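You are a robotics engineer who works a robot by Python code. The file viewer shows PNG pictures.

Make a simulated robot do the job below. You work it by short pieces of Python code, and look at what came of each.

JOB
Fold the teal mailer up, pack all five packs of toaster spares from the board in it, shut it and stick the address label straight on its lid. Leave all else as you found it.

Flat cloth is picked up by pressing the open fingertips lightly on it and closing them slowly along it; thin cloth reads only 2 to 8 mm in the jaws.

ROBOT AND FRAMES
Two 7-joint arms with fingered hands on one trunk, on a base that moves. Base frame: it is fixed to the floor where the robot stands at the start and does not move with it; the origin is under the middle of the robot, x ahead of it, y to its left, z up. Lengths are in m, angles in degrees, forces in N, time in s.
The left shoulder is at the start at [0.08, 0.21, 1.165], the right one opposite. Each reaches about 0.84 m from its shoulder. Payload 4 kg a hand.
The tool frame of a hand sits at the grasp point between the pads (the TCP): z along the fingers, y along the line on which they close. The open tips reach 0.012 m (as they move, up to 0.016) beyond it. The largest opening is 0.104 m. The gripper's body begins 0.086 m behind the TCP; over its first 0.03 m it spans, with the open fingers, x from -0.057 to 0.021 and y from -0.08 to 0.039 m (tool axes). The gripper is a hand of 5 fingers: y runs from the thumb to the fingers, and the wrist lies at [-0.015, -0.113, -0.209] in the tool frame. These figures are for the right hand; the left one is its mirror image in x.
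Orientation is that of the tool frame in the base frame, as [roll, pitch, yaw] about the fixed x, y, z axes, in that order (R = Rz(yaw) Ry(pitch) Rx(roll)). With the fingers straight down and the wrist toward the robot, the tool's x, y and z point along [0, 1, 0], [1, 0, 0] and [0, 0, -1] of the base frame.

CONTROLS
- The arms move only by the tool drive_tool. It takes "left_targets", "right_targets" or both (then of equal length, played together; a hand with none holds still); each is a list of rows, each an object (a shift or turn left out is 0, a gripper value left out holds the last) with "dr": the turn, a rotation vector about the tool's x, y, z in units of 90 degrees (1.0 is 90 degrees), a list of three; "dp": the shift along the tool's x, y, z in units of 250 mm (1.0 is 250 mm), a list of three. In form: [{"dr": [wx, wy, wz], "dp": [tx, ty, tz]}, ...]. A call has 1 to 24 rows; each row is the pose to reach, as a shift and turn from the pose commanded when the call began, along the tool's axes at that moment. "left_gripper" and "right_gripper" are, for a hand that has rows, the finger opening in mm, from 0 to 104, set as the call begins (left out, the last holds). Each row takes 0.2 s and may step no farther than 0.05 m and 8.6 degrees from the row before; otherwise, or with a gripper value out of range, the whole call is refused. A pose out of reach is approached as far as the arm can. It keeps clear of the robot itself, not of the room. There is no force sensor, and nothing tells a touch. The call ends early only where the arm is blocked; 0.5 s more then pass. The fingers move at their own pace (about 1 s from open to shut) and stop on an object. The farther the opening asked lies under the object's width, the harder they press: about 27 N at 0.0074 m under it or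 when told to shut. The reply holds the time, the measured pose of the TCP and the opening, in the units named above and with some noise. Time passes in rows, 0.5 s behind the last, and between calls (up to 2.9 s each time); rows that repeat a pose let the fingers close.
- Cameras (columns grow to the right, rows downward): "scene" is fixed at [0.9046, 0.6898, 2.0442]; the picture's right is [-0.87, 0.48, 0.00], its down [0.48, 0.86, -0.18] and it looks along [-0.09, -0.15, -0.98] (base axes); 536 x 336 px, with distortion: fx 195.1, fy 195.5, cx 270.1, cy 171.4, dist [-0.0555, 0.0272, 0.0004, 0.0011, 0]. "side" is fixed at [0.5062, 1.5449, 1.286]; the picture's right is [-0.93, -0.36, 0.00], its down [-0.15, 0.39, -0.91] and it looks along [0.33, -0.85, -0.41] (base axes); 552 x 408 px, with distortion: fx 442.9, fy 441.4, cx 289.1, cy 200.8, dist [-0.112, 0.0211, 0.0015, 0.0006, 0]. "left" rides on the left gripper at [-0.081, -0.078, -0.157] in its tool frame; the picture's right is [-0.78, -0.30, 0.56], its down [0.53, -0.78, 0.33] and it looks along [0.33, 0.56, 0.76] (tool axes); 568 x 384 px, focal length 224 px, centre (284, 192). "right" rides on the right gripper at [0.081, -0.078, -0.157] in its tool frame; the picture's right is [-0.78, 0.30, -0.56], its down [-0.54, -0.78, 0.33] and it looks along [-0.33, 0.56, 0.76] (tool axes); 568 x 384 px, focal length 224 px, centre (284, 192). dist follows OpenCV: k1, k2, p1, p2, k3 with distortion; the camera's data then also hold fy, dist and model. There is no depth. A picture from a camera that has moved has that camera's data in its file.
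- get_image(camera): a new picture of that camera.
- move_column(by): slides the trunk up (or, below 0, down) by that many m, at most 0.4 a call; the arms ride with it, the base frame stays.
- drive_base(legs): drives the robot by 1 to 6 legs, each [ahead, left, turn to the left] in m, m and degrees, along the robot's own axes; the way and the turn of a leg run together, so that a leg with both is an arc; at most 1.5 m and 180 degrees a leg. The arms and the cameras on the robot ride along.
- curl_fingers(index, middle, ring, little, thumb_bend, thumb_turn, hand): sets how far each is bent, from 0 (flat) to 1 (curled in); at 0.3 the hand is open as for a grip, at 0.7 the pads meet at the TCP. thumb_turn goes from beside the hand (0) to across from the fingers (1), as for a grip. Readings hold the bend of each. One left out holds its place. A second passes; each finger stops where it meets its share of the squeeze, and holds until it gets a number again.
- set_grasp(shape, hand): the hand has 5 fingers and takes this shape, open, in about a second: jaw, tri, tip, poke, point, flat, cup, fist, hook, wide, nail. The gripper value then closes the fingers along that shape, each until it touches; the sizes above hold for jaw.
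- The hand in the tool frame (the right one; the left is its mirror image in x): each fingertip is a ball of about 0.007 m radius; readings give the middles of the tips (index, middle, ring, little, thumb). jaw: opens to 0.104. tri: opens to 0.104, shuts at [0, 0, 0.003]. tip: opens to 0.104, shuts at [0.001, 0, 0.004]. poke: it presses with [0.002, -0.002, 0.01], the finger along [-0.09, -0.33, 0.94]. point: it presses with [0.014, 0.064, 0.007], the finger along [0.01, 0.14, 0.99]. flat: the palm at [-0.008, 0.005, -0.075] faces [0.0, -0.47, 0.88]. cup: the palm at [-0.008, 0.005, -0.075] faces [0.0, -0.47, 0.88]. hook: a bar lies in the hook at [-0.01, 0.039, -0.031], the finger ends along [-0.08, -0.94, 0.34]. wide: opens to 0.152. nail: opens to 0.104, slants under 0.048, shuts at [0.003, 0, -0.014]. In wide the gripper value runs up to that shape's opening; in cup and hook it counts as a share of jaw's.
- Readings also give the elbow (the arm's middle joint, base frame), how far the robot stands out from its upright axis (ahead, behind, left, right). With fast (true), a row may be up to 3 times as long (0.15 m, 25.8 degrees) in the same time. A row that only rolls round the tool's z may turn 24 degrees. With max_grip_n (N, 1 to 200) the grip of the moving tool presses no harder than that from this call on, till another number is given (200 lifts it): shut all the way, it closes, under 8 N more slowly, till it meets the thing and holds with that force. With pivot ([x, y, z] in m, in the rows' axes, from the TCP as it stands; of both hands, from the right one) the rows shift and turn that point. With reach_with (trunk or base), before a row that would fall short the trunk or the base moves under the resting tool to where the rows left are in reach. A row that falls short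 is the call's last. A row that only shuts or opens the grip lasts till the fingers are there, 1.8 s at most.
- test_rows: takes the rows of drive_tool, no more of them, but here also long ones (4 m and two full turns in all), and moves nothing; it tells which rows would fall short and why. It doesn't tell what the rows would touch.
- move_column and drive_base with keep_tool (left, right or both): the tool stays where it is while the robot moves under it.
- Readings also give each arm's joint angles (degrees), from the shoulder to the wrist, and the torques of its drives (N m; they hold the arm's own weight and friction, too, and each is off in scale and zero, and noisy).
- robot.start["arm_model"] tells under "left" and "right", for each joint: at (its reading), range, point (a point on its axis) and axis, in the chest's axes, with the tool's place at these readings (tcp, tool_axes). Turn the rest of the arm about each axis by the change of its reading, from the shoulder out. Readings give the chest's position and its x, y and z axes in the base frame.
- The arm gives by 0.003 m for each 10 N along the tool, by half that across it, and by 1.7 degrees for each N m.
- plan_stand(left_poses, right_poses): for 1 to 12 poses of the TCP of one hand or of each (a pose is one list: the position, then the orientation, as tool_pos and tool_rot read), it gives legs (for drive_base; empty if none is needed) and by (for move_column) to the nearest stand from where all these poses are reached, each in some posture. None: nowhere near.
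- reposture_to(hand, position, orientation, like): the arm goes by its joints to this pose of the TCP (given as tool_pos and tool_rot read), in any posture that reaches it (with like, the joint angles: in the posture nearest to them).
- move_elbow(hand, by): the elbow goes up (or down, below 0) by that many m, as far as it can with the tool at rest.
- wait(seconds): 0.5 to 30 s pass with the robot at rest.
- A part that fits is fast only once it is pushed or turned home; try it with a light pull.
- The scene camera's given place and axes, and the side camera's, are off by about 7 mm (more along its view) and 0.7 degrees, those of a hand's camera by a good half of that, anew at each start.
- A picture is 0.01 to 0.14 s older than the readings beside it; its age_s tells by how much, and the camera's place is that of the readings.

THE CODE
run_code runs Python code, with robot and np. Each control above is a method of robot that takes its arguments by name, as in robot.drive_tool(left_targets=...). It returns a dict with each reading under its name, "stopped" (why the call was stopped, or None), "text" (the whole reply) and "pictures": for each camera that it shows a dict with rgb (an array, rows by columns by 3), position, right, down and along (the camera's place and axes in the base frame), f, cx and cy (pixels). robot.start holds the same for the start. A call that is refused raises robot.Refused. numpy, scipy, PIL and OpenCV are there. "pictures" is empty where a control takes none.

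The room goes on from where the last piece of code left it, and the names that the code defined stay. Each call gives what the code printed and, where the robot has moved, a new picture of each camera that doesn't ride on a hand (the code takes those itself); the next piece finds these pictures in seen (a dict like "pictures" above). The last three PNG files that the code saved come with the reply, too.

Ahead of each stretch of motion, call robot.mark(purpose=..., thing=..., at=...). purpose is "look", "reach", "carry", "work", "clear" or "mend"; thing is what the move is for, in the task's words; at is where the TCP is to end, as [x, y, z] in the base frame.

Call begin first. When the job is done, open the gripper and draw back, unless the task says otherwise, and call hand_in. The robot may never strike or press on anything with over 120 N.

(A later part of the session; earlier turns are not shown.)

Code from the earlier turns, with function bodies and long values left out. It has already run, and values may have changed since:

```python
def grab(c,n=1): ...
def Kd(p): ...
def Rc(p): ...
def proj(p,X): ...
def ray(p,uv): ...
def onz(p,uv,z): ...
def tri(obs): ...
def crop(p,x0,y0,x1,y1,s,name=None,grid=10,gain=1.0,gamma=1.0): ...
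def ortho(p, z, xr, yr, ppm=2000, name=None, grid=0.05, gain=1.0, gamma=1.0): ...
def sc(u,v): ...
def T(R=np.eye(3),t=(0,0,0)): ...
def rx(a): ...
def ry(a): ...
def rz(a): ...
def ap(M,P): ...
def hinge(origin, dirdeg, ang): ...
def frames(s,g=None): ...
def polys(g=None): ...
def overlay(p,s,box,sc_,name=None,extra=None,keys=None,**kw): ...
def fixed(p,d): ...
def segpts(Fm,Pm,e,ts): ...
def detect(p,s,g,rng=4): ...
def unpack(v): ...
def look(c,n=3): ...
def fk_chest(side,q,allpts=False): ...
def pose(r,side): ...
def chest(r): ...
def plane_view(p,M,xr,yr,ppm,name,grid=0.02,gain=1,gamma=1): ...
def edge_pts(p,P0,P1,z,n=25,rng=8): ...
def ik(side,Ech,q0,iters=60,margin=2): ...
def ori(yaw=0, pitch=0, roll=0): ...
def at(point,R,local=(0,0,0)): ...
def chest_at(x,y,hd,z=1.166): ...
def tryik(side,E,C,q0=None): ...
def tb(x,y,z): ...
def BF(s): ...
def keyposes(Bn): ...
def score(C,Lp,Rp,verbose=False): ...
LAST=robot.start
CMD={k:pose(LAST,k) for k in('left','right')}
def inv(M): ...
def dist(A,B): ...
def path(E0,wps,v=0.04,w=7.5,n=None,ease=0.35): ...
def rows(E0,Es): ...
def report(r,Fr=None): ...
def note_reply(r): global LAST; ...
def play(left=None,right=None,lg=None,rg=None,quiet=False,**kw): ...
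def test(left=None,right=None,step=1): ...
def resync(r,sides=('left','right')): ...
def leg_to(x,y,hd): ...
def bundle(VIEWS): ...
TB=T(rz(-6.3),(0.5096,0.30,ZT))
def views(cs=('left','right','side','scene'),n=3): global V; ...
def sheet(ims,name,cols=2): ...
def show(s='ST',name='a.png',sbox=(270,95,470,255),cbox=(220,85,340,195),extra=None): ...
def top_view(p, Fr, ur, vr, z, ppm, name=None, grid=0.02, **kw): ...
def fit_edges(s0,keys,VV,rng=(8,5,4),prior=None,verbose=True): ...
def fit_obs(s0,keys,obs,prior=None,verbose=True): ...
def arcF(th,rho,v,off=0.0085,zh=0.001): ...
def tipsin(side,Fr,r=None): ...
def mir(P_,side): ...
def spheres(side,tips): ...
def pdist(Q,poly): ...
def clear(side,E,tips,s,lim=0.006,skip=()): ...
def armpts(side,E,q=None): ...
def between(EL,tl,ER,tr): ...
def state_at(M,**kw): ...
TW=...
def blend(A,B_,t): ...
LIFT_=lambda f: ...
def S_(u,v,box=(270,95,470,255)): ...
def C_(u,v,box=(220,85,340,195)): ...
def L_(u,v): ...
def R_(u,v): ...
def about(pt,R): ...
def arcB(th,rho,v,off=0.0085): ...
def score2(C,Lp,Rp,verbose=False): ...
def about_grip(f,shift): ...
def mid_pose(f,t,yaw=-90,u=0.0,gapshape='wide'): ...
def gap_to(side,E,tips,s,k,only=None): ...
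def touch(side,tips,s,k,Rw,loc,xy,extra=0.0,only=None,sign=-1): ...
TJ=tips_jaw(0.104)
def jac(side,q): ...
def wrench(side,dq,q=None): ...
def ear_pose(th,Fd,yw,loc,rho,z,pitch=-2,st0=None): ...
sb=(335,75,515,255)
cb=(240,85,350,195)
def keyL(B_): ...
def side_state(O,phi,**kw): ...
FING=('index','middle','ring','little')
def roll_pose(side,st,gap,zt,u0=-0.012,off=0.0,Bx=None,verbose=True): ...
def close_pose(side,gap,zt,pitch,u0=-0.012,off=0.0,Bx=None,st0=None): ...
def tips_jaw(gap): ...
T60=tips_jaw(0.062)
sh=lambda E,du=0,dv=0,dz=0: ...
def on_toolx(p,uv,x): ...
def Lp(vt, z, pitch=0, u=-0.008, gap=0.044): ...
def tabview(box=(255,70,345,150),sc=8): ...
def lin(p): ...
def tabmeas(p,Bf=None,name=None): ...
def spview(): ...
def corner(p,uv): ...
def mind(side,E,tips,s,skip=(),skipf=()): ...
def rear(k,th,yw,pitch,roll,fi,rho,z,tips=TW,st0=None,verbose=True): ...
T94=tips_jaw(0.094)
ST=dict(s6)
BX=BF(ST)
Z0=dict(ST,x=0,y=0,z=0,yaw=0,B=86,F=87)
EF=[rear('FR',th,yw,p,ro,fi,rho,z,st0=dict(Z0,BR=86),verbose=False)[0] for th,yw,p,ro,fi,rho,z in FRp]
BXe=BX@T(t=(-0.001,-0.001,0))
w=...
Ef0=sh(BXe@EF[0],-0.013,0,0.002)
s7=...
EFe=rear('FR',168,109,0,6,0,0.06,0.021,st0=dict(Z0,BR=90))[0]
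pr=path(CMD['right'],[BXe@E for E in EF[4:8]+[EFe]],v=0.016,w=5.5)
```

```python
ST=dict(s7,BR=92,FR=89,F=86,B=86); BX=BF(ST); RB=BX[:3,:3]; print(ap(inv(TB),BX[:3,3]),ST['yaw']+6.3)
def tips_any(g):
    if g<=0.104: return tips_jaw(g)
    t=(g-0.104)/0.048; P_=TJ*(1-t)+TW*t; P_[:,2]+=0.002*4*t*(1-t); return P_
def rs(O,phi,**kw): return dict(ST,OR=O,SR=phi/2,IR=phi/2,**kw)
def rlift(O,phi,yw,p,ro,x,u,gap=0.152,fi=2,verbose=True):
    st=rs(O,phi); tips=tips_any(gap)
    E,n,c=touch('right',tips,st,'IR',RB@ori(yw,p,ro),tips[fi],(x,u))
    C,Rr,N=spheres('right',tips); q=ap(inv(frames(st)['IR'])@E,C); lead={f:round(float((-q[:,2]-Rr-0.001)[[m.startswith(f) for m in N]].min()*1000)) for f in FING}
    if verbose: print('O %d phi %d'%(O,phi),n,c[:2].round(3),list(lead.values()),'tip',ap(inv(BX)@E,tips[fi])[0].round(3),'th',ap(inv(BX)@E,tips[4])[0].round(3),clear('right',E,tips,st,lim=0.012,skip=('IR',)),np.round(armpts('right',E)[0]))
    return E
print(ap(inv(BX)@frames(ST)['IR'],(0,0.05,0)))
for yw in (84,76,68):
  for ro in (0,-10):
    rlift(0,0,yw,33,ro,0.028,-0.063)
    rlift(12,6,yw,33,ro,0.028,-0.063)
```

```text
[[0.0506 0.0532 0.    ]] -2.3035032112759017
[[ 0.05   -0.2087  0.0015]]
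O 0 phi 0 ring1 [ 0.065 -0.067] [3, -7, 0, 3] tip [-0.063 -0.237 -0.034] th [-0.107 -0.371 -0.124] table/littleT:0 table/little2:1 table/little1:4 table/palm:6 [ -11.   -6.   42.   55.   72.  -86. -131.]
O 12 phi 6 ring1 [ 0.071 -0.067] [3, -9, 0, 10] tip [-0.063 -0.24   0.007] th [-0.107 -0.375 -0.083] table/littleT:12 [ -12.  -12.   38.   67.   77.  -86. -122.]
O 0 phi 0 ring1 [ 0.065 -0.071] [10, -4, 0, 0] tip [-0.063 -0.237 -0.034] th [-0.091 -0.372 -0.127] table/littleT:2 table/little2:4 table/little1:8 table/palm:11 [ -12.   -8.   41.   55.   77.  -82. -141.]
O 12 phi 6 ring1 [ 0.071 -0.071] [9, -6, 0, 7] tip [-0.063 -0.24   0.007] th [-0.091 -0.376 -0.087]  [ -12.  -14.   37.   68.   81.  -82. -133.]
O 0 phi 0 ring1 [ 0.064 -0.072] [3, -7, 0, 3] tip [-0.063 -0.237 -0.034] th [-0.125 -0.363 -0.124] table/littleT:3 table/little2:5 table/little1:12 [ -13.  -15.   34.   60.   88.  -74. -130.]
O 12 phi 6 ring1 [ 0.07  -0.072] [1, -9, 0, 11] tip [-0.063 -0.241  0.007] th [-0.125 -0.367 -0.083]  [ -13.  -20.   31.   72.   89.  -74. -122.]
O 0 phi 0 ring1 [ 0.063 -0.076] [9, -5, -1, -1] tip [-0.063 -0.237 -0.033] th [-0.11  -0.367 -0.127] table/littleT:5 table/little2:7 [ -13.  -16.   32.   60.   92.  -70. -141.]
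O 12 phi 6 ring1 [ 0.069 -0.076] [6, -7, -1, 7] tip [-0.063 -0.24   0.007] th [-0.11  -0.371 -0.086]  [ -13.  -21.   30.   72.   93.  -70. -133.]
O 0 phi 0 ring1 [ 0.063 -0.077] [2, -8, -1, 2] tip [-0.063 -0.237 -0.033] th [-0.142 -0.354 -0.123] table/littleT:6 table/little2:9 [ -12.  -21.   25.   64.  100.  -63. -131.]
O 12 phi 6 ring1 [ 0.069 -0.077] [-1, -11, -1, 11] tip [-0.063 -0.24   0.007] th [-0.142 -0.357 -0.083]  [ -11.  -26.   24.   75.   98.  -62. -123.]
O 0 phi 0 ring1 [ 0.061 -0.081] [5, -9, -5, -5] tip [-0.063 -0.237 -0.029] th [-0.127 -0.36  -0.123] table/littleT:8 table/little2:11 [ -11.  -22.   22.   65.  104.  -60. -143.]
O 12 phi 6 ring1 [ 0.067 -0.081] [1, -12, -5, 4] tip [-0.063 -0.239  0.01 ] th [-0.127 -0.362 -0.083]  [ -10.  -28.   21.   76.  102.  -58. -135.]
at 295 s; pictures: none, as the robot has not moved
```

```python
El0=rlift(0,0,81,33,-2,0.032,-0.0645)
Eu=sh(El0,-0.045,-0.004,-0.010)
w=[BXe@at((-0.042,-0.068,0.05),ori(105,0,4),TW[0]),BXe@at((-0.04,-0.09,0.092),ori(98,4,2),TW[0]),BX@at((-0.075,-0.19,0.105),ori(88,18,0),TW[2]),sh(El0,-0.05,-0.004,0.075),Eu]
pr=path(CMD['right'],w,v=[0.02,0.025,0.04,0.04,0.035],w=7)
for b in pr: print(ap(inv(BX)@b,TW)[[0,2,4]].round(3).tolist(),clear('right',b,TW,ST,lim=0.012,skip=('base',)))
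test(right=pr+[sh(El0,0,0,-0.008)])
```

```text
O 0 phi 0 ring1 [ 0.069 -0.071] [5, -7, 0, 2] tip [-0.064 -0.241 -0.034] th [-0.112 -0.373 -0.125] table/littleT:3 table/little2:5 table/little1:9 [ -12.  -10.   40.   57.   79.  -82. -132.]
[[-0.049, -0.064, 0.033], [-0.017, -0.053, 0.031], [0.005, -0.219, 0.033]] FR/index1:8 BR/palm:10
[[-0.042, -0.067, 0.047], [-0.01, -0.057, 0.045], [0.006, -0.224, 0.047]] 
[[-0.039, -0.074, 0.07], [-0.006, -0.066, 0.069], [0.0, -0.233, 0.066]] 
[[-0.039, -0.088, 0.091], [-0.006, -0.082, 0.091], [-0.01, -0.249, 0.081]] 
[[-0.05, -0.112, 0.097], [-0.017, -0.109, 0.097], [-0.031, -0.274, 0.075]] FR/indexT:12
[[-0.077, -0.149, 0.101], [-0.044, -0.147, 0.102], [-0.067, -0.309, 0.066]] 
[[-0.104, -0.183, 0.104], [-0.071, -0.184, 0.105], [-0.104, -0.341, 0.056]] 
[[-0.125, -0.209, 0.095], [-0.091, -0.211, 0.096], [-0.131, -0.36, 0.032]] 
[[-0.143, -0.23, 0.063], [-0.109, -0.234, 0.065], [-0.154, -0.374, -0.014]] 
[[-0.148, -0.24, 0.032], [-0.114, -0.245, 0.035], [-0.162, -0.377, -0.056]] 
[[-0.147, -0.24, 0.003], [-0.114, -0.245, 0.005], [-0.162, -0.377, -0.085]] 
[[-0.146, -0.24, -0.024], [-0.112, -0.245, -0.021], [-0.16, -0.377, -0.112]] 
[[-0.143, -0.239, -0.046], [-0.109, -0.245, -0.044], [-0.157, -0.377, -0.135]] 
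right every row is in reach
right fingertips at the last pose, as now bent (base frame): [[0.434, 0.131, 0.719], [0.45, 0.126, 0.718], [0.465, 0.119, 0.722], [0.476, 0.099, 0.736], [0.4, -0.006, 0.628]]
at 295 s; pictures: scene, side
```

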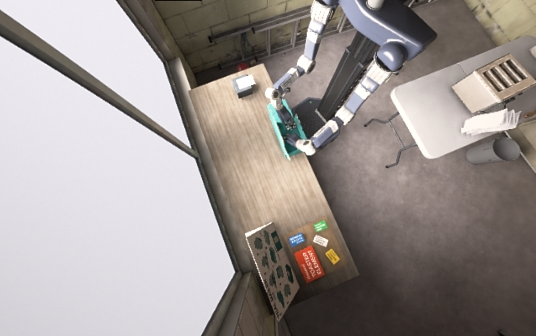

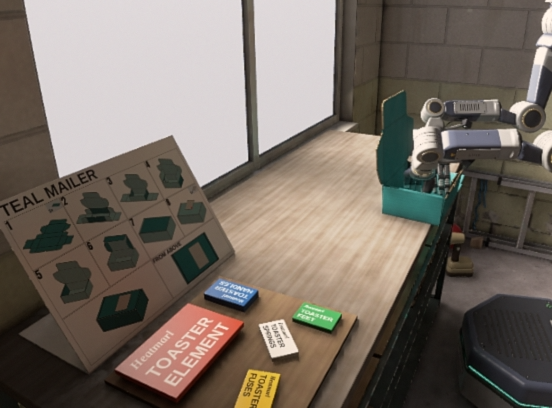

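```python
w=[BXe@at((-0.036,-0.080,0.028),ori(104,0,3),TW[0]),BXe@at((-0.034,-0.098,0.06),ori(100,2,2),TW[0]),BXe@at((-0.045,-0.125,0.094),ori(95,7,1),TW[0]),BX@at((-0.080,-0.20,0.10),ori(86,21,0),TW[2]),sh(El0,-0.05,-0.004,0.07),Eu]
pr=path(CMD['right'],w,v=[0.018,0.025,0.03,0.04,0.04,0.035],w=7)
print(len(pr),[clear('right',b,TW,ST,lim=0.008,skip=('base',)) for b in pr])
robot.mark(purpose='reach',thing='right side panel of the mailer',at=Eu[:3,3].tolist())
r=play(right=pr); print(tipsin('right',BX).round(3))
views(n=4); show(ST,'a.png',sb,cb,extra=ap(TB,[(0,y,0) for y in np.arange(-0.4,0.2,0.03)]))
overlay(V['left'],ST,(150,0,360,180),6,'b.png',gain=1.2,gamma=0.8)
```

```text
13 ['FR/index1:-3 BR/palm:-2 BR/little1:1 FR/palm:7 BR/ring1:8', 'FR/index1:-4 BR/little1:-1 BR/ring1:6 BR/palm:7', 'FR/index1:3 BR/little1:5 BR/little2:6 FR/index2:6', 'FR/index2:3 FR/indexT:8', 'FR/middleT:7 FR/indexT:8', '', '', '', '', '', '', '', '']
reply: ["right joints allow a turn about the tool's z of: [180.0, -150.0]"]
left pos [-0.0086  0.0419  0.0109] lag mm [ 1.7 -1.  10.4] deg 1.1 gap 0.0932 q [14, 26, -10, 61, 42, -90, -96] tq [-0.92, 2.51, 0.07, -0.54, -1.76, 0.57, -0.3]
right pos [-0.1442 -0.3014 -0.1014] lag mm [ 0.4 -1.   0.3] deg 0.2 gap 0.1513 q [-11, -17, 34, 58, 86, -80, -137] tq [-0.44, 0.44, 0.93, 4.99, 1.09, -1.38, 0.16]
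t 297.8 stopped None
[[-0.143 -0.239 -0.044]
 [-0.125 -0.24  -0.044]
 [-0.11  -0.247 -0.04 ]
 [-0.095 -0.264 -0.027]
 [-0.156 -0.38  -0.135]]
at 298 s; pictures: scene, side, a.png, b.png
```

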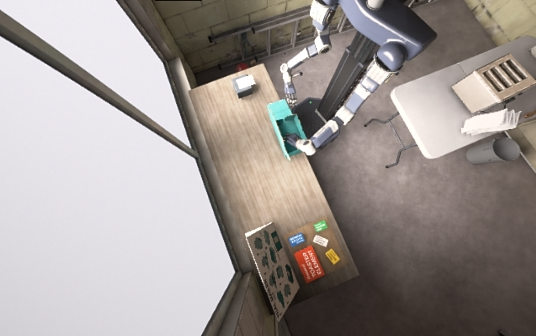

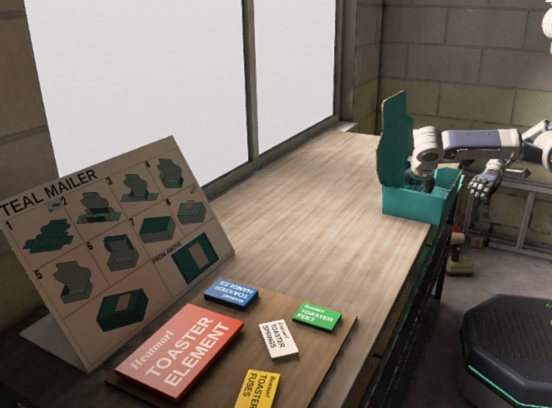

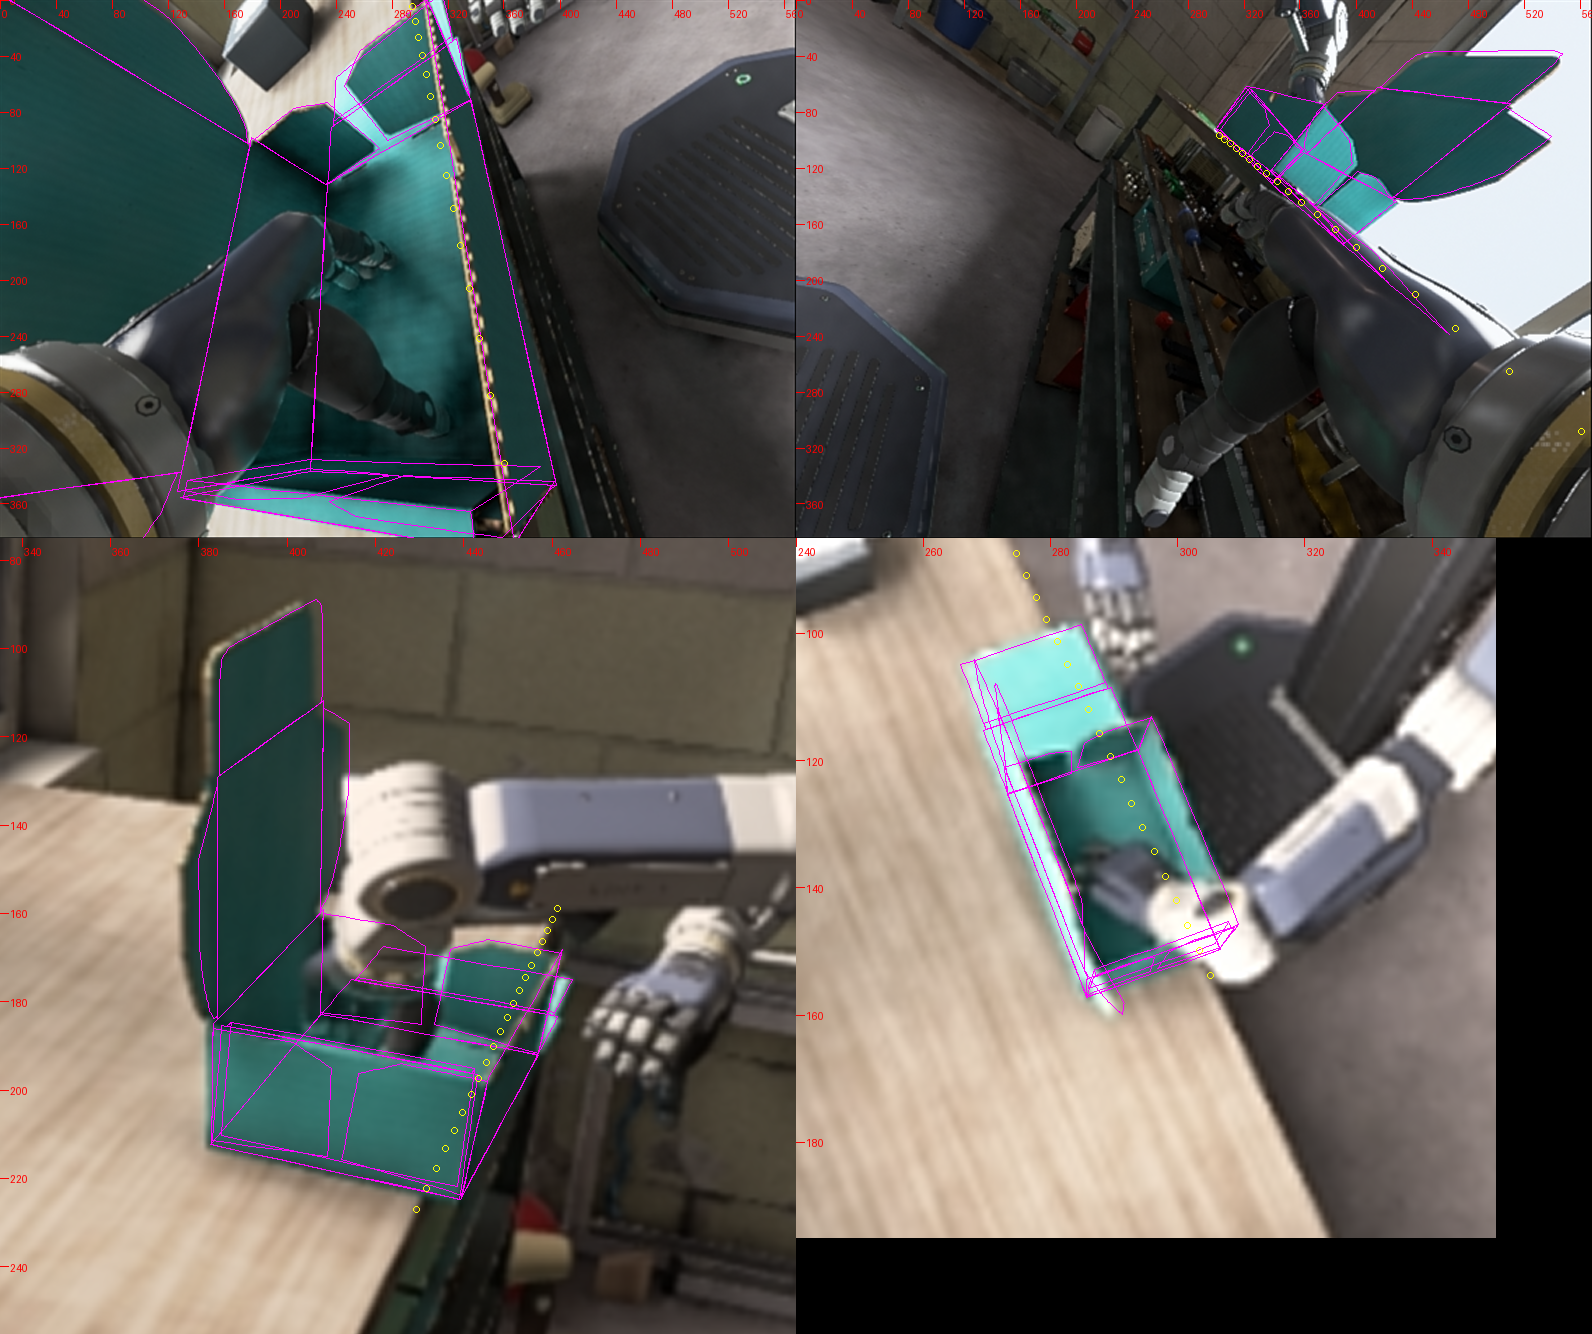

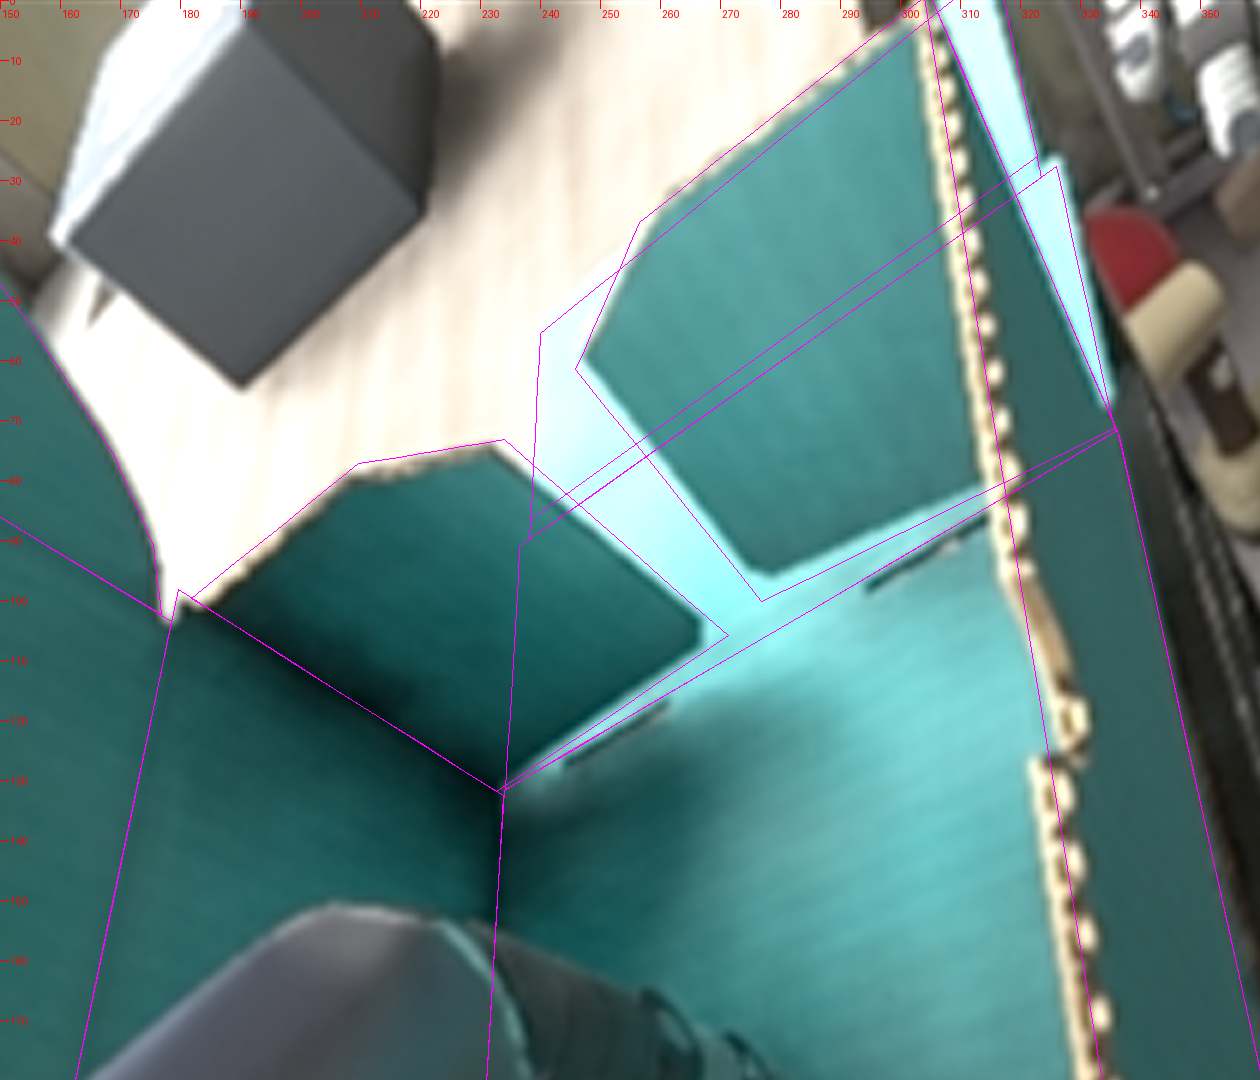

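```python
K=[rlift(0,0,81,33,-2,0.032,-0.0655),rlift(12,6,82,33,-2,0.031,-0.064),rlift(26,13,86,31,-3,0.030,-0.060),rlift(42,21,92,28,-4,0.028,-0.057)]
Ein=sh(K[0],0,0,-0.008)
robot.mark(purpose='reach',thing='right side panel of the mailer',at=Ein[:3,3].tolist())
r=play(right=path(CMD['right'],[Ein],v=0.016)); print(tipsin('right',BX).round(3))
lag=np.linalg.norm(pose(r,'right')[:3,3]-CMD['right'][:3,3])
if lag<0.003:
    robot.mark(purpose='work',thing='right side wall of the mailer',at=K[-1][:3,3].tolist())
    r=play(right=path(CMD['right'],K,v=[0.008,0.018,0.022,0.022],w=4)); print(tipsin('right',BX).round(3))
views(n=4); show(rs(42,21),'a.png',sb,cb)
```

```text
O 0 phi 0 ring1 [ 0.069 -0.072] [5, -7, 0, 2] tip [-0.065 -0.241 -0.034] th [-0.113 -0.373 -0.125] table/littleT:4 table/little2:6 table/little1:10 [ -14.  -10.   40.   57.   80.  -81. -132.]
O 12 phi 6 ring1 [ 0.074 -0.07 ] [4, -8, 0, 10] tip [-0.064 -0.243  0.008] th [-0.109 -0.376 -0.083]  [ -13.  -15.   37.   69.   81.  -82. -124.]
O 26 phi 13 middle1 [ 0.074 -0.081] [4, -5, 3, 5] tip [-0.06 -0.23  0.05] th [-0.095 -0.369 -0.036]  [ -15.  -16.   36.   80.   79.  -84. -115.]
O 42 phi 21 ringT [ 0.028 -0.057] [3, 1, 0, 8] tip [-0.057 -0.206  0.082] th [-0.076 -0.352  0.002]  [ -18.  -13.   36.   88.   73.  -88. -107.]
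reply: ["right joints allow a turn about the tool's z of: [160.0, -60.0]"]
left pos [-0.0086  0.0419  0.0109] lag mm [ 1.7 -1.  10.4] deg 1.1 gap 0.0932 q [14, 26, -10, 61, 42, -90, -96] tq [-0.75, 2.33, -0.03, -0.46, -1.72, 0.64, -0.36]
right pos [-0.1007 -0.2969 -0.0988] lag mm [-0.1 -0.5  0.9] deg 0.2 gap 0.1513 q [-13, -10, 41, 55, 79, -82, -134] tq [-0.38, 1.02, 0.25, 5.7, 1.17, -1.1, 0.23]
t 299.0 stopped None
[[-0.1   -0.235 -0.041]
 [-0.082 -0.236 -0.042]
 [-0.066 -0.242 -0.038]
 [-0.051 -0.26  -0.024]
 [-0.112 -0.375 -0.132]]
reply: ["right joints allow a turn about the tool's z of: [90.0, -50.0]"]
left pos [-0.0086  0.0419  0.0109] lag mm [ 1.7 -1.  10.4] deg 1.1 gap 0.0932 q [14, 26, -10, 61, 42, -90, -96] tq [-0.87, 1.98, -0.01, -0.34, -1.7, 0.53, -0.4]
right pos [-0.08   -0.2715  0.0283] lag mm [-0.9  0.2 -0.5] deg 0.3 gap 0.1511 q [-16, -13, 35, 88, 73, -88, -108] tq [0.03, 3.0, 0.99, 7.03, 1.92, 0.27, 0.24]
t 301.3 stopped None
[[-0.093 -0.205  0.079]
 [-0.076 -0.204  0.078]
 [-0.059 -0.206  0.084]
 [-0.042 -0.219  0.1  ]
 [-0.075 -0.353  0.003]]
at 301 s; pictures: scene, side, a.png
```

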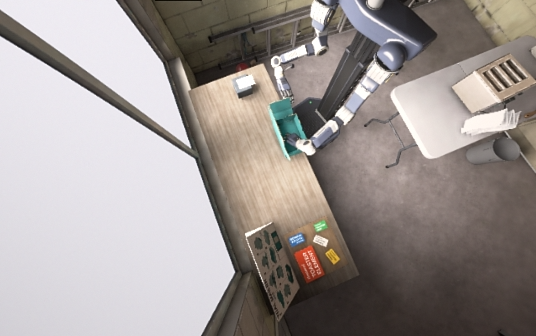

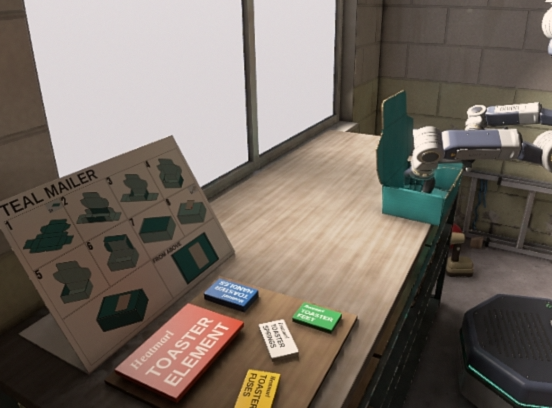

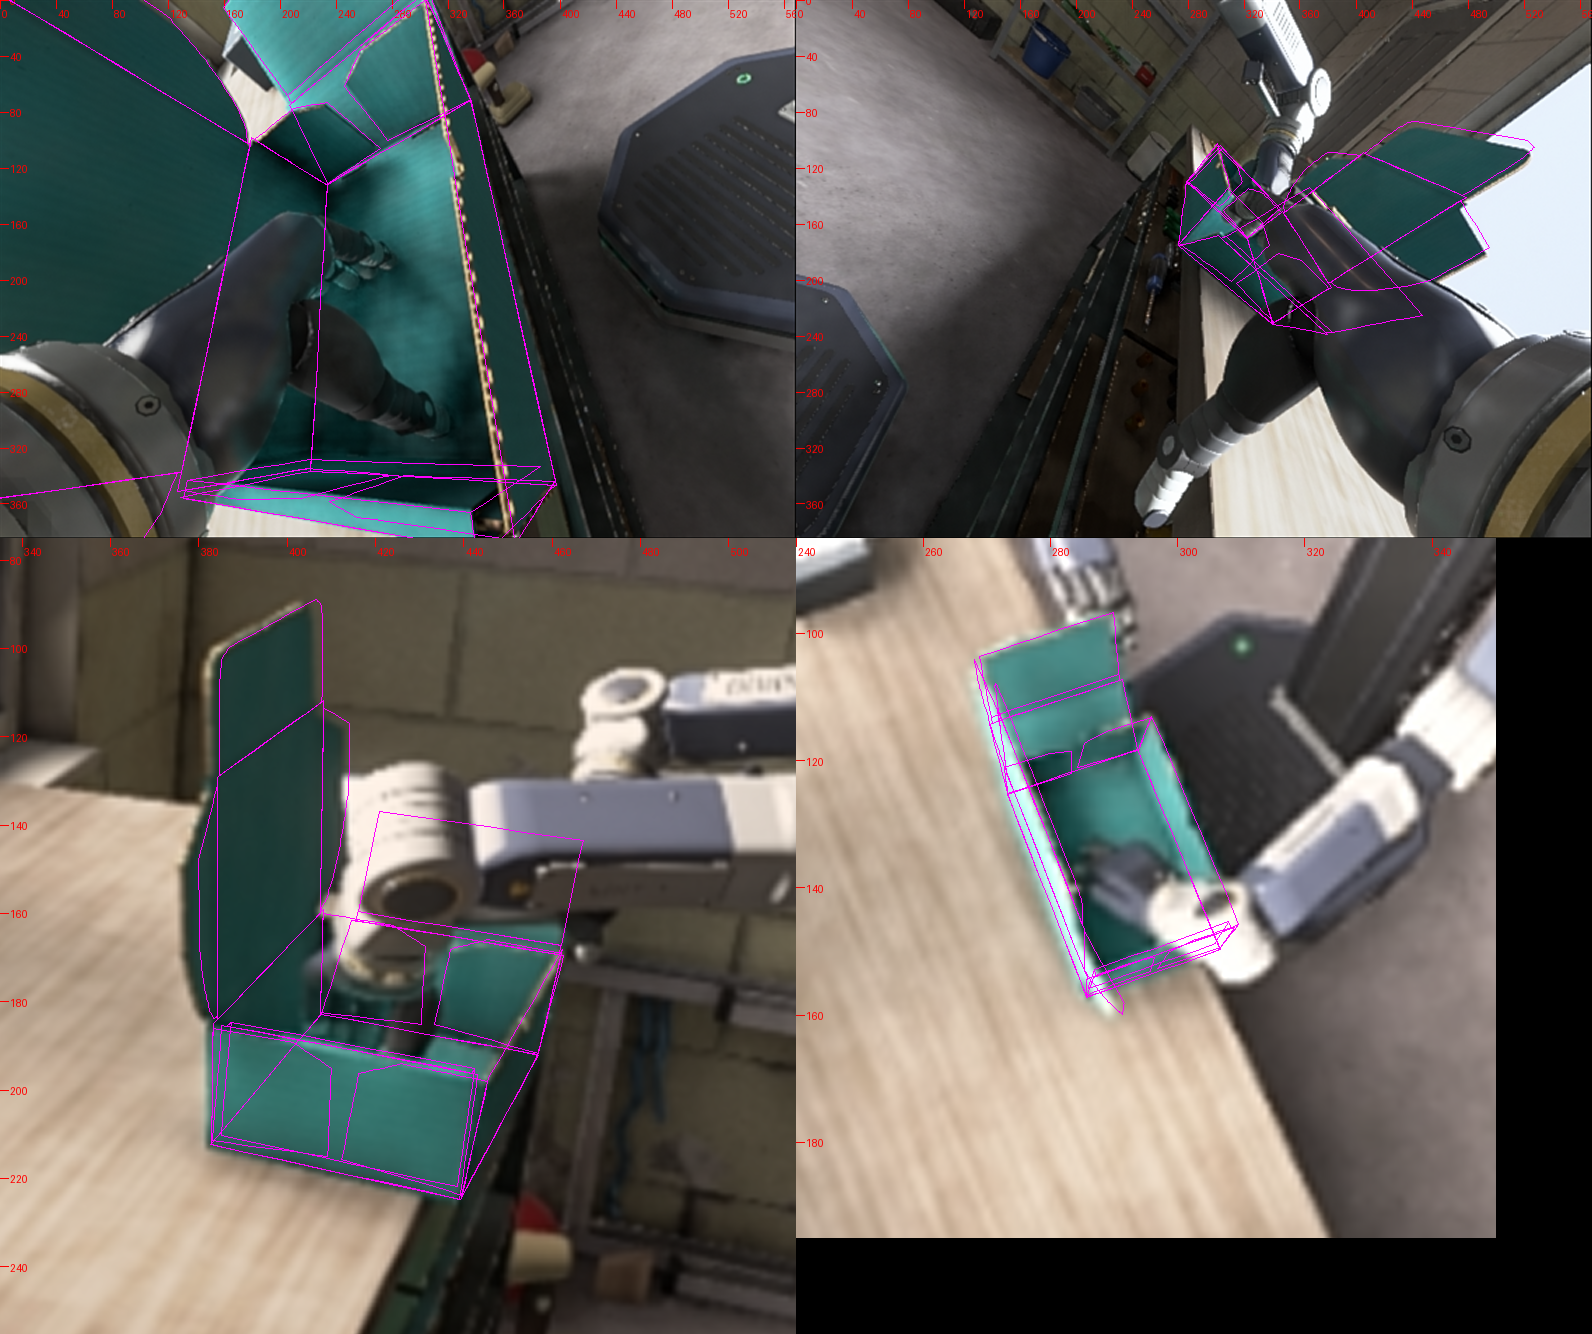

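```python
K2=[rlift(50,25,103,26,-3,0.027,-0.052),rlift(62,31,104,23,-2,0.025,-0.026),rlift(74,38,98,23,0,0.024,0.002),rlift(85,46,91,27,0,0.025,0.018)]
KB=rlift(88,54,90,42,0,0.030,-0.001,gap=0.108,fi=1)
for phi in (60,70,85,100,115,130):
    roll_pose('right',rs(90,phi),0.062,0.048,u0=-0.012)
for a in ((0.062,0.046,27),(0.062,0.044,20),(0.044,0.038,14),(0.044,0.036,4)):
    close_pose('right',*a,u0=-0.012)
print(between(pose(LAST,'left'),T94,close_pose('right',0.062,0.046,27),T60))
```

```text
O 50 phi 25 ringT [ 0.027 -0.052] [8, 3, 0, 8] tip [-0.052 -0.192  0.093] th [-0.044 -0.341  0.019]  [ -19.   -0.   42.   83.   60. -102. -107.]
O 62 phi 31 ringT [ 0.025 -0.026] [8, 3, 0, 11] tip [-0.026 -0.168  0.104] th [-0.016 -0.321  0.039]  [ -20.    7.   41.   83.   54. -104. -102.]
O 74 phi 38 ringT [0.024 0.002] [4, 1, 0, 17] tip [ 0.002 -0.142  0.111] th [-0.006 -0.296  0.046]  [-20.   8.  37.  83.  55. -97. -94.]
O 85 phi 46 middleT [0.025 0.001] [1, 0, 1, 21] tip [ 0.018 -0.117  0.113] th [-0.009 -0.264  0.038]  [-20.   4.  31.  83.  62. -85. -91.]
O 88 phi 54 middleT [ 0.03  -0.001] [1, 0, 4, 22] tip [-0.001 -0.103  0.113] th [-0.012 -0.196  0.032]  [ -19.    4.   29.   75.   79.  -81. -100.]
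phi  60 gap 62 pitch  59.1 middleT [ 0.038 -0.001 -0.009] tip [[-0.001 -0.09   0.114]] OR/thumbT:0 FR/thumbT:1 [ -19.    8.   28.   59.   96.  -83. -115.]
phi  70 gap 62 pitch  52.9 middleT [ 0.04  -0.001 -0.009] tip [[-0.001 -0.083  0.109]] OR/thumbT:0 FR/thumbT:1 [ -20.    6.   26.   65.   91.  -79. -109.]
phi  85 gap 62 pitch  42.2 middleT [ 0.045 -0.001 -0.008] tip [[-0.001 -0.073  0.099]] OR/thumbT:0 FR/thumbT:1 OR/thumb:7 FR/thumb:7 [-21.   6.  23.  73.  80. -73. -99.]
phi 100 gap 62 pitch  29.7 middleT [ 0.053 -0.001 -0.008] tip [[-0.001 -0.063  0.085]] OR/thumbT:0 FR/thumbT:1 OR/thumb:5 FR/thumb:5 [-24.   7.  21.  79.  64. -70. -85.]
phi 115 gap 62 pitch  14.9 middleT [ 0.062 -0.001 -0.009] tip [[-0.001 -0.056  0.067]] OR/thumbT:0 FR/thumbT:1 OR/thumb:1 FR/thumb:2 SR/thumb:5 [-28.  11.  18.  82.  45. -72. -71.]
phi 130 gap 62 pitch  -2.2 middleT [ 0.073 -0.001 -0.009] tip [[-0.001 -0.054  0.044]] OR/thumb:-4 SR/thumb:-4 FR/thumb:-2 OR/thumbT:0 FR/thumbT:1 [-32.  18.  14.  80.  24. -78. -57.]
gap 62 zt 0.046 pitch 27 -> phi 105 middleT [ 0.054 -0.001 -0.008] TCP [[-0.012 -0.097  0.066]] OR/thumbT:0 FR/thumbT:2 OR/thumb:4 FR/thumb:6 [-25.   8.  20.  80.  61. -70. -83.]
gap 62 zt 0.044 pitch 20 -> phi 113 middleT [ 0.06  -0.001 -0.007] TCP [[-0.012 -0.095  0.06 ]] OR/thumbT:0 FR/thumbT:2 OR/thumb:2 FR/thumb:4 [-26.   9.  19.  81.  51. -70. -76.]
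gap 44 zt 0.038 pitch 14 -> phi 137 middleT [ 0.053 -0.001 -0.008] TCP [[-0.012 -0.102  0.048]] OR/thumbT:0 FR/thumbT:2 OR/thumb:2 FR/thumb:4 [-27.  10.  19.  81.  44. -71. -72.]
gap 44 zt 0.036 pitch 4 -> phi 143 middleT [ 0.062 -0.001 -0.007] TCP [[-0.012 -0.101  0.041]] OR/thumbT:0 OR/thumb:0 FR/thumbT:2 FR/thumb:2 SR/thumb:2 [-30.  14.  16.  80.  32. -74. -64.]
gap 62 zt 0.046 pitch 27 -> phi 105 middleT [ 0.054 -0.001 -0.008] TCP [[-0.012 -0.097  0.066]] OR/thumbT:0 FR/thumbT:2 OR/thumb:4 FR/thumb:6 [-25.   8.  20.  80.  61. -70. -83.]
L middle1 - R ringT 40 mm
at 301 s; pictures: none, as the robot has not moved
```

```python
pr=path(CMD['right'],K2,v=0.018,w=5)
print(len(pr)); test(right=pr)
robot.mark(purpose='work',thing='right side wall of the mailer',at=K2[-1][:3,3].tolist())
r=play(right=pr); print(tipsin('right',BX).round(3))
views(n=4); show(rs(85,46),'a.png',sb,cb)
```

```text
9
right every row is in reach
right fingertips at the last pose, as now bent (base frame): [[0.532, 0.235, 0.874], [0.548, 0.233, 0.873], [0.566, 0.229, 0.877], [0.581, 0.212, 0.892], [0.518, 0.086, 0.799]]
reply: ["right joints allow a turn about the tool's z of: [190.0, -150.0]"]
left pos [-0.0084  0.0418  0.0109] lag mm [ 1.9 -1.1 10.4] deg 1.1 gap 0.0932 q [14, 26, -10, 61, 42, -90, -96] tq [-1.15, 2.1, -0.18, 0.08, -1.67, 0.46, -0.28]
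right pos [-0.0088 -0.1845  0.065 ] lag mm [ 0.  -0.6  2. ] deg 0.5 gap 0.1511 q [-24, 4, 36, 84, 62, -85, -91] tq [-0.93, 6.59, -0.38, 6.5, 1.64, 0.76, 0.22]
t 303.6 stopped None
[[-0.017 -0.117  0.116]
 [ 0.001 -0.118  0.112]
 [ 0.018 -0.117  0.119]
 [ 0.036 -0.132  0.133]
 [-0.008 -0.266  0.04 ]]
at 304 s; pictures: scene, side, a.png
```

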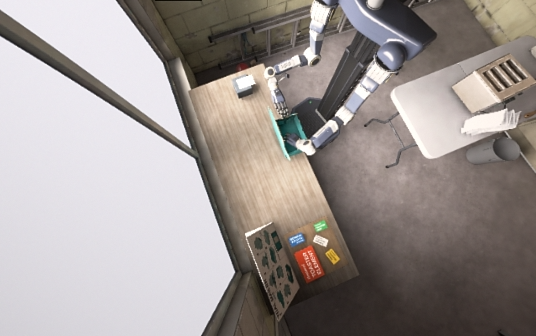

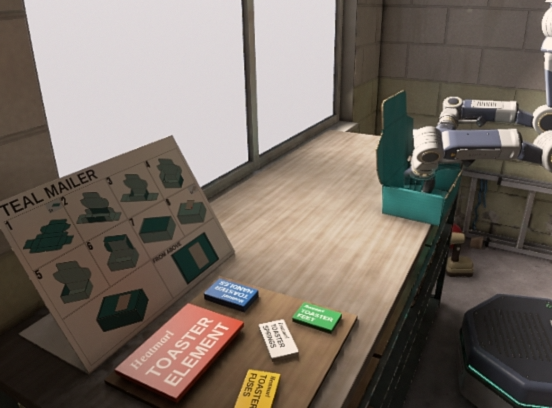

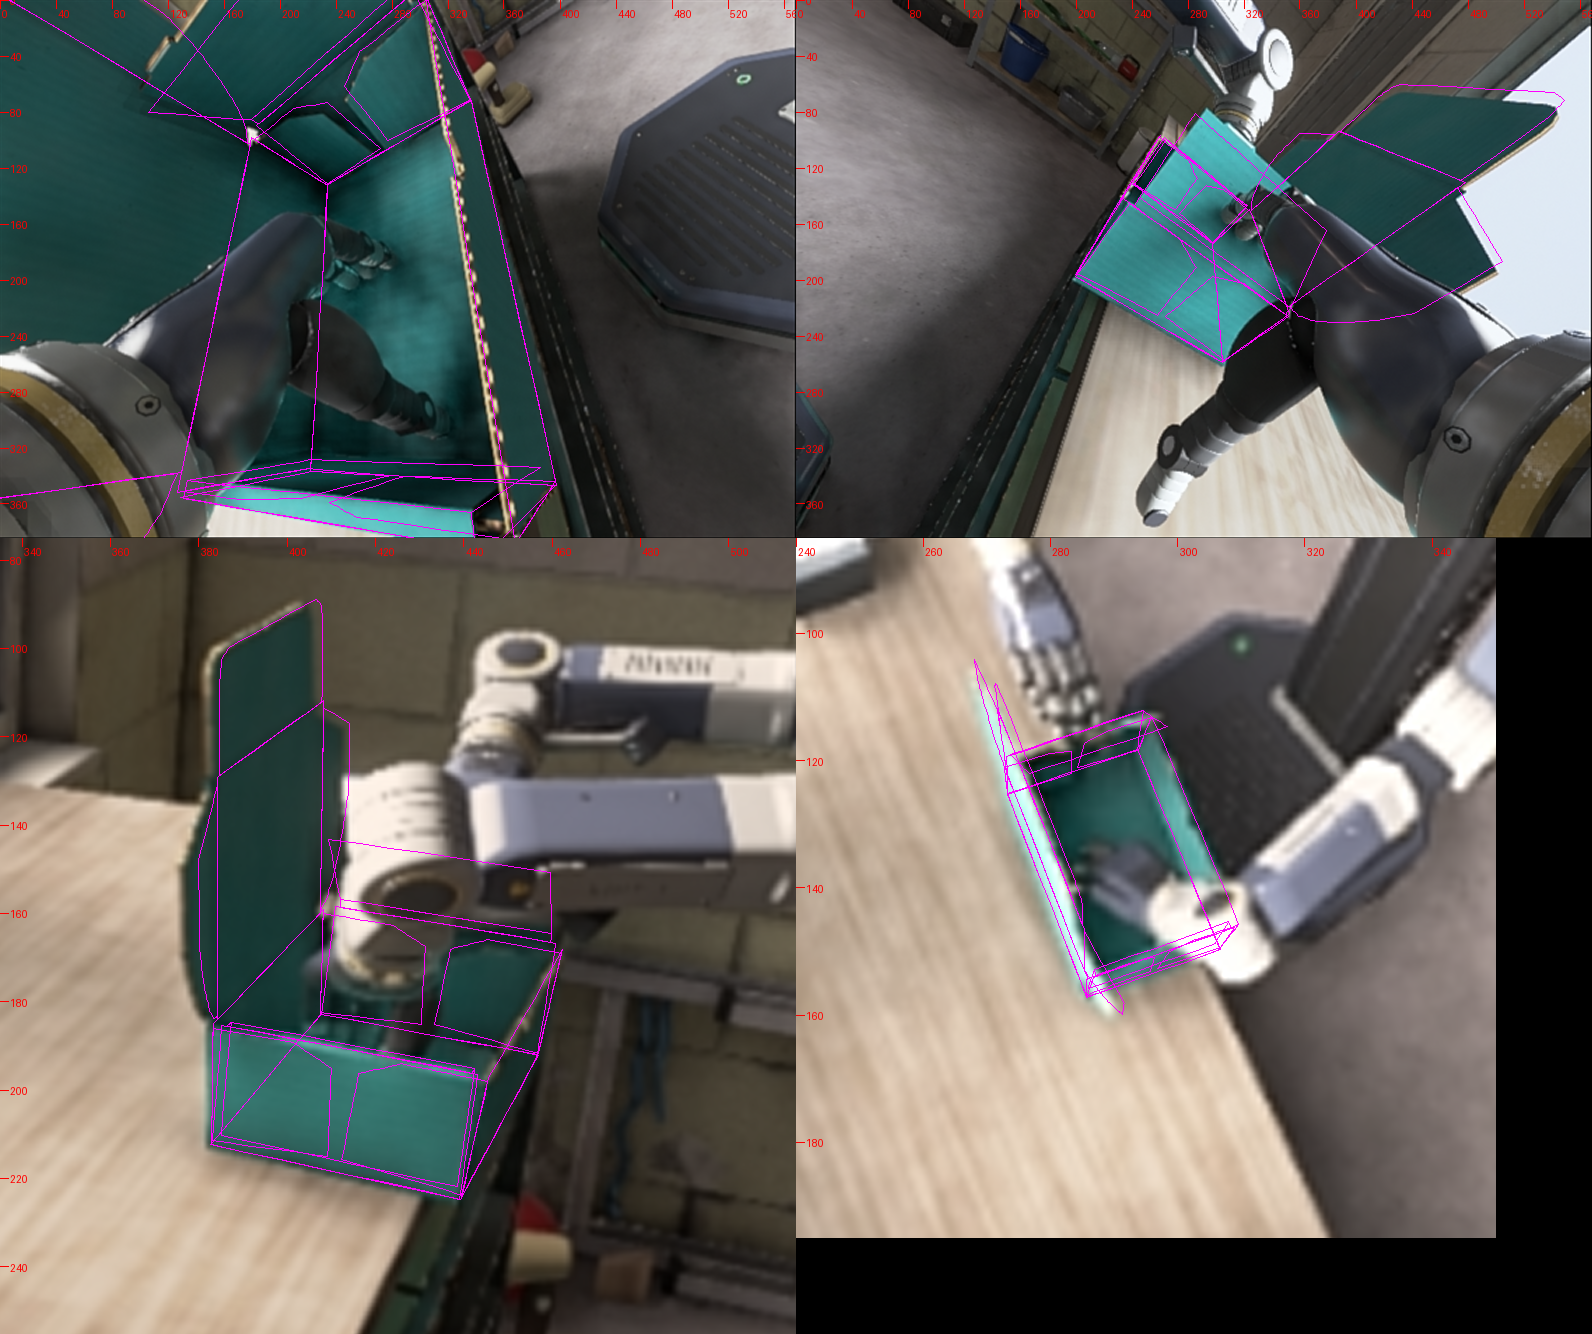

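```python
sx=rs(88,37)
sheet([overlay(V['left'],sx,(160,0,340,150),4.5,gain=2.2,gamma=0.8,keys=['BR','FR','OR','B']),crop(V['left'],160,0,340,150,4.5,gain=2.2,gamma=0.8),overlay(V['right'],sx,(190,60,400,270),3.8,gain=1.5,keys=['OR','SR','IR','F'])],'a.png')
```

```text
at 304 s; pictures: a.png
```

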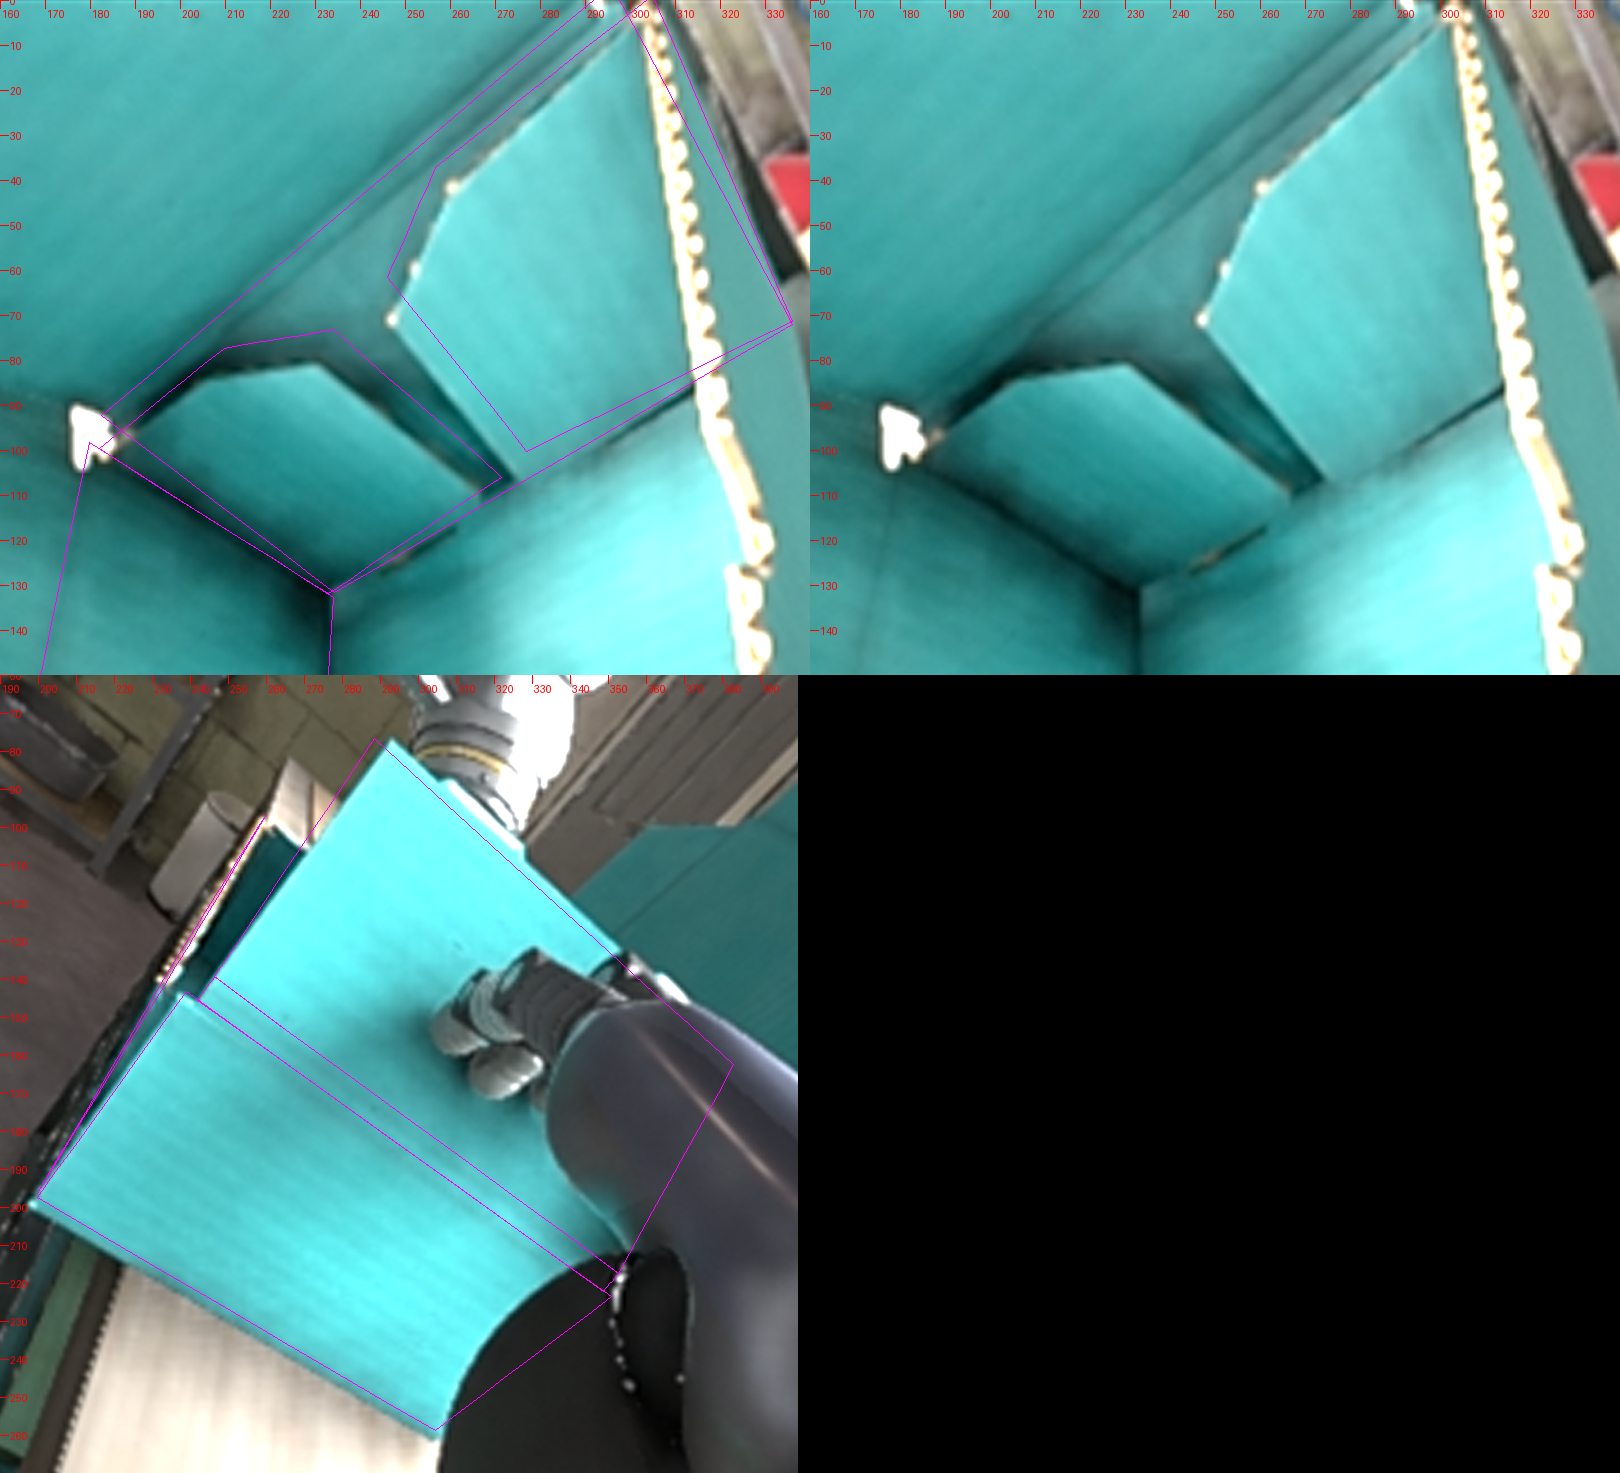

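```python
KB=rlift(89,50,90,42,0,0.030,-0.001,gap=0.108,fi=1)
R70=roll_pose('right',rs(90,68),0.062,0.048,off=0.001); R85=roll_pose('right',rs(90,85),0.062,0.048,off=0.001); R105=close_pose('right',0.062,0.046,27,off=0.001)
robot.mark(purpose='work',thing='right inner wall of the mailer',at=R105[:3,3].tolist())
p1=path(CMD['right'],[KB],v=0.03,w=8,ease=0); p2=path(KB,[R70],v=0.02,w=6,ease=0)+path(R70,[R85,R105],v=0.012,w=6,ease=0.2)
print(len(p1),len(p2))
play(right=p1,rg=108,quiet=True); print(tipsin('right',BX).round(3))
r=play(right=p2,rg=62); print(tipsin('right',BX).round(3))
views(n=4); show(rs(90,105),'a.png',sb,cb)
```

```text
O 89 phi 50 middleT [ 0.03  -0.001] [1, 0, 4, 23] tip [-0.001 -0.103  0.114] th [-0.012 -0.196  0.033]  [ -26.    4.   36.   75.   78.  -81. -100.]
phi  68 gap 62 pitch  53.8 middleT [ 0.039 -0.001 -0.009] tip [[-0.001 -0.085  0.11 ]] OR/thumbT:1 FR/thumbT:2 [ -28.    7.   35.   64.   90.  -80. -110.]
phi  85 gap 62 pitch  42.1 middleT [ 0.044 -0.001 -0.009] tip [[-0.001 -0.074  0.099]] OR/thumbT:1 FR/thumbT:2 OR/thumb:8 [-30.   6.  33.  73.  78. -74. -99.]
gap 62 zt 0.046 pitch 27 -> phi 105 middleT [ 0.053 -0.001 -0.008] TCP [[-0.012 -0.098  0.066]] OR/thumbT:1 FR/thumbT:3 OR/thumb:5 FR/thumb:7 [-32.   8.  29.  80.  59. -71. -84.]
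2 8
reply: ["right joints allow a turn about the tool's z of: [60.0, -100.0]"]
[[-0.019 -0.104  0.12 ]
 [-0.001 -0.103  0.121]
 [ 0.015 -0.107  0.124]
 [ 0.03  -0.122  0.134]
 [-0.013 -0.204  0.035]]
reply: ["right joints allow a turn about the tool's z of: [50.0, -120.0]"]
left pos [-0.0083  0.0426  0.011 ] lag mm [ 2.1 -0.4 10.5] deg 1.6 gap 0.0939 q [14, 26, -9, 61, 42, -90, -97] tq [-2.04, 1.01, -0.79, 0.12, -1.42, -0.09, -0.12]
right pos [-0.0118 -0.1003  0.0789] lag mm [ 0.2 -2.2 13.1] deg 1.3 gap 0.0399 q [-31, 7, 28, 82, 61, -72, -83] tq [-1.92, 1.06, -1.53, -1.32, -2.17, 0.32, -0.2]
t 307.1 stopped None
[[-0.018 -0.08   0.087]
 [-0.    -0.077  0.087]
 [ 0.015 -0.085  0.087]
 [ 0.031 -0.088  0.1  ]
 [-0.013 -0.126  0.062]]
at 307 s; pictures: scene, side, a.png
```

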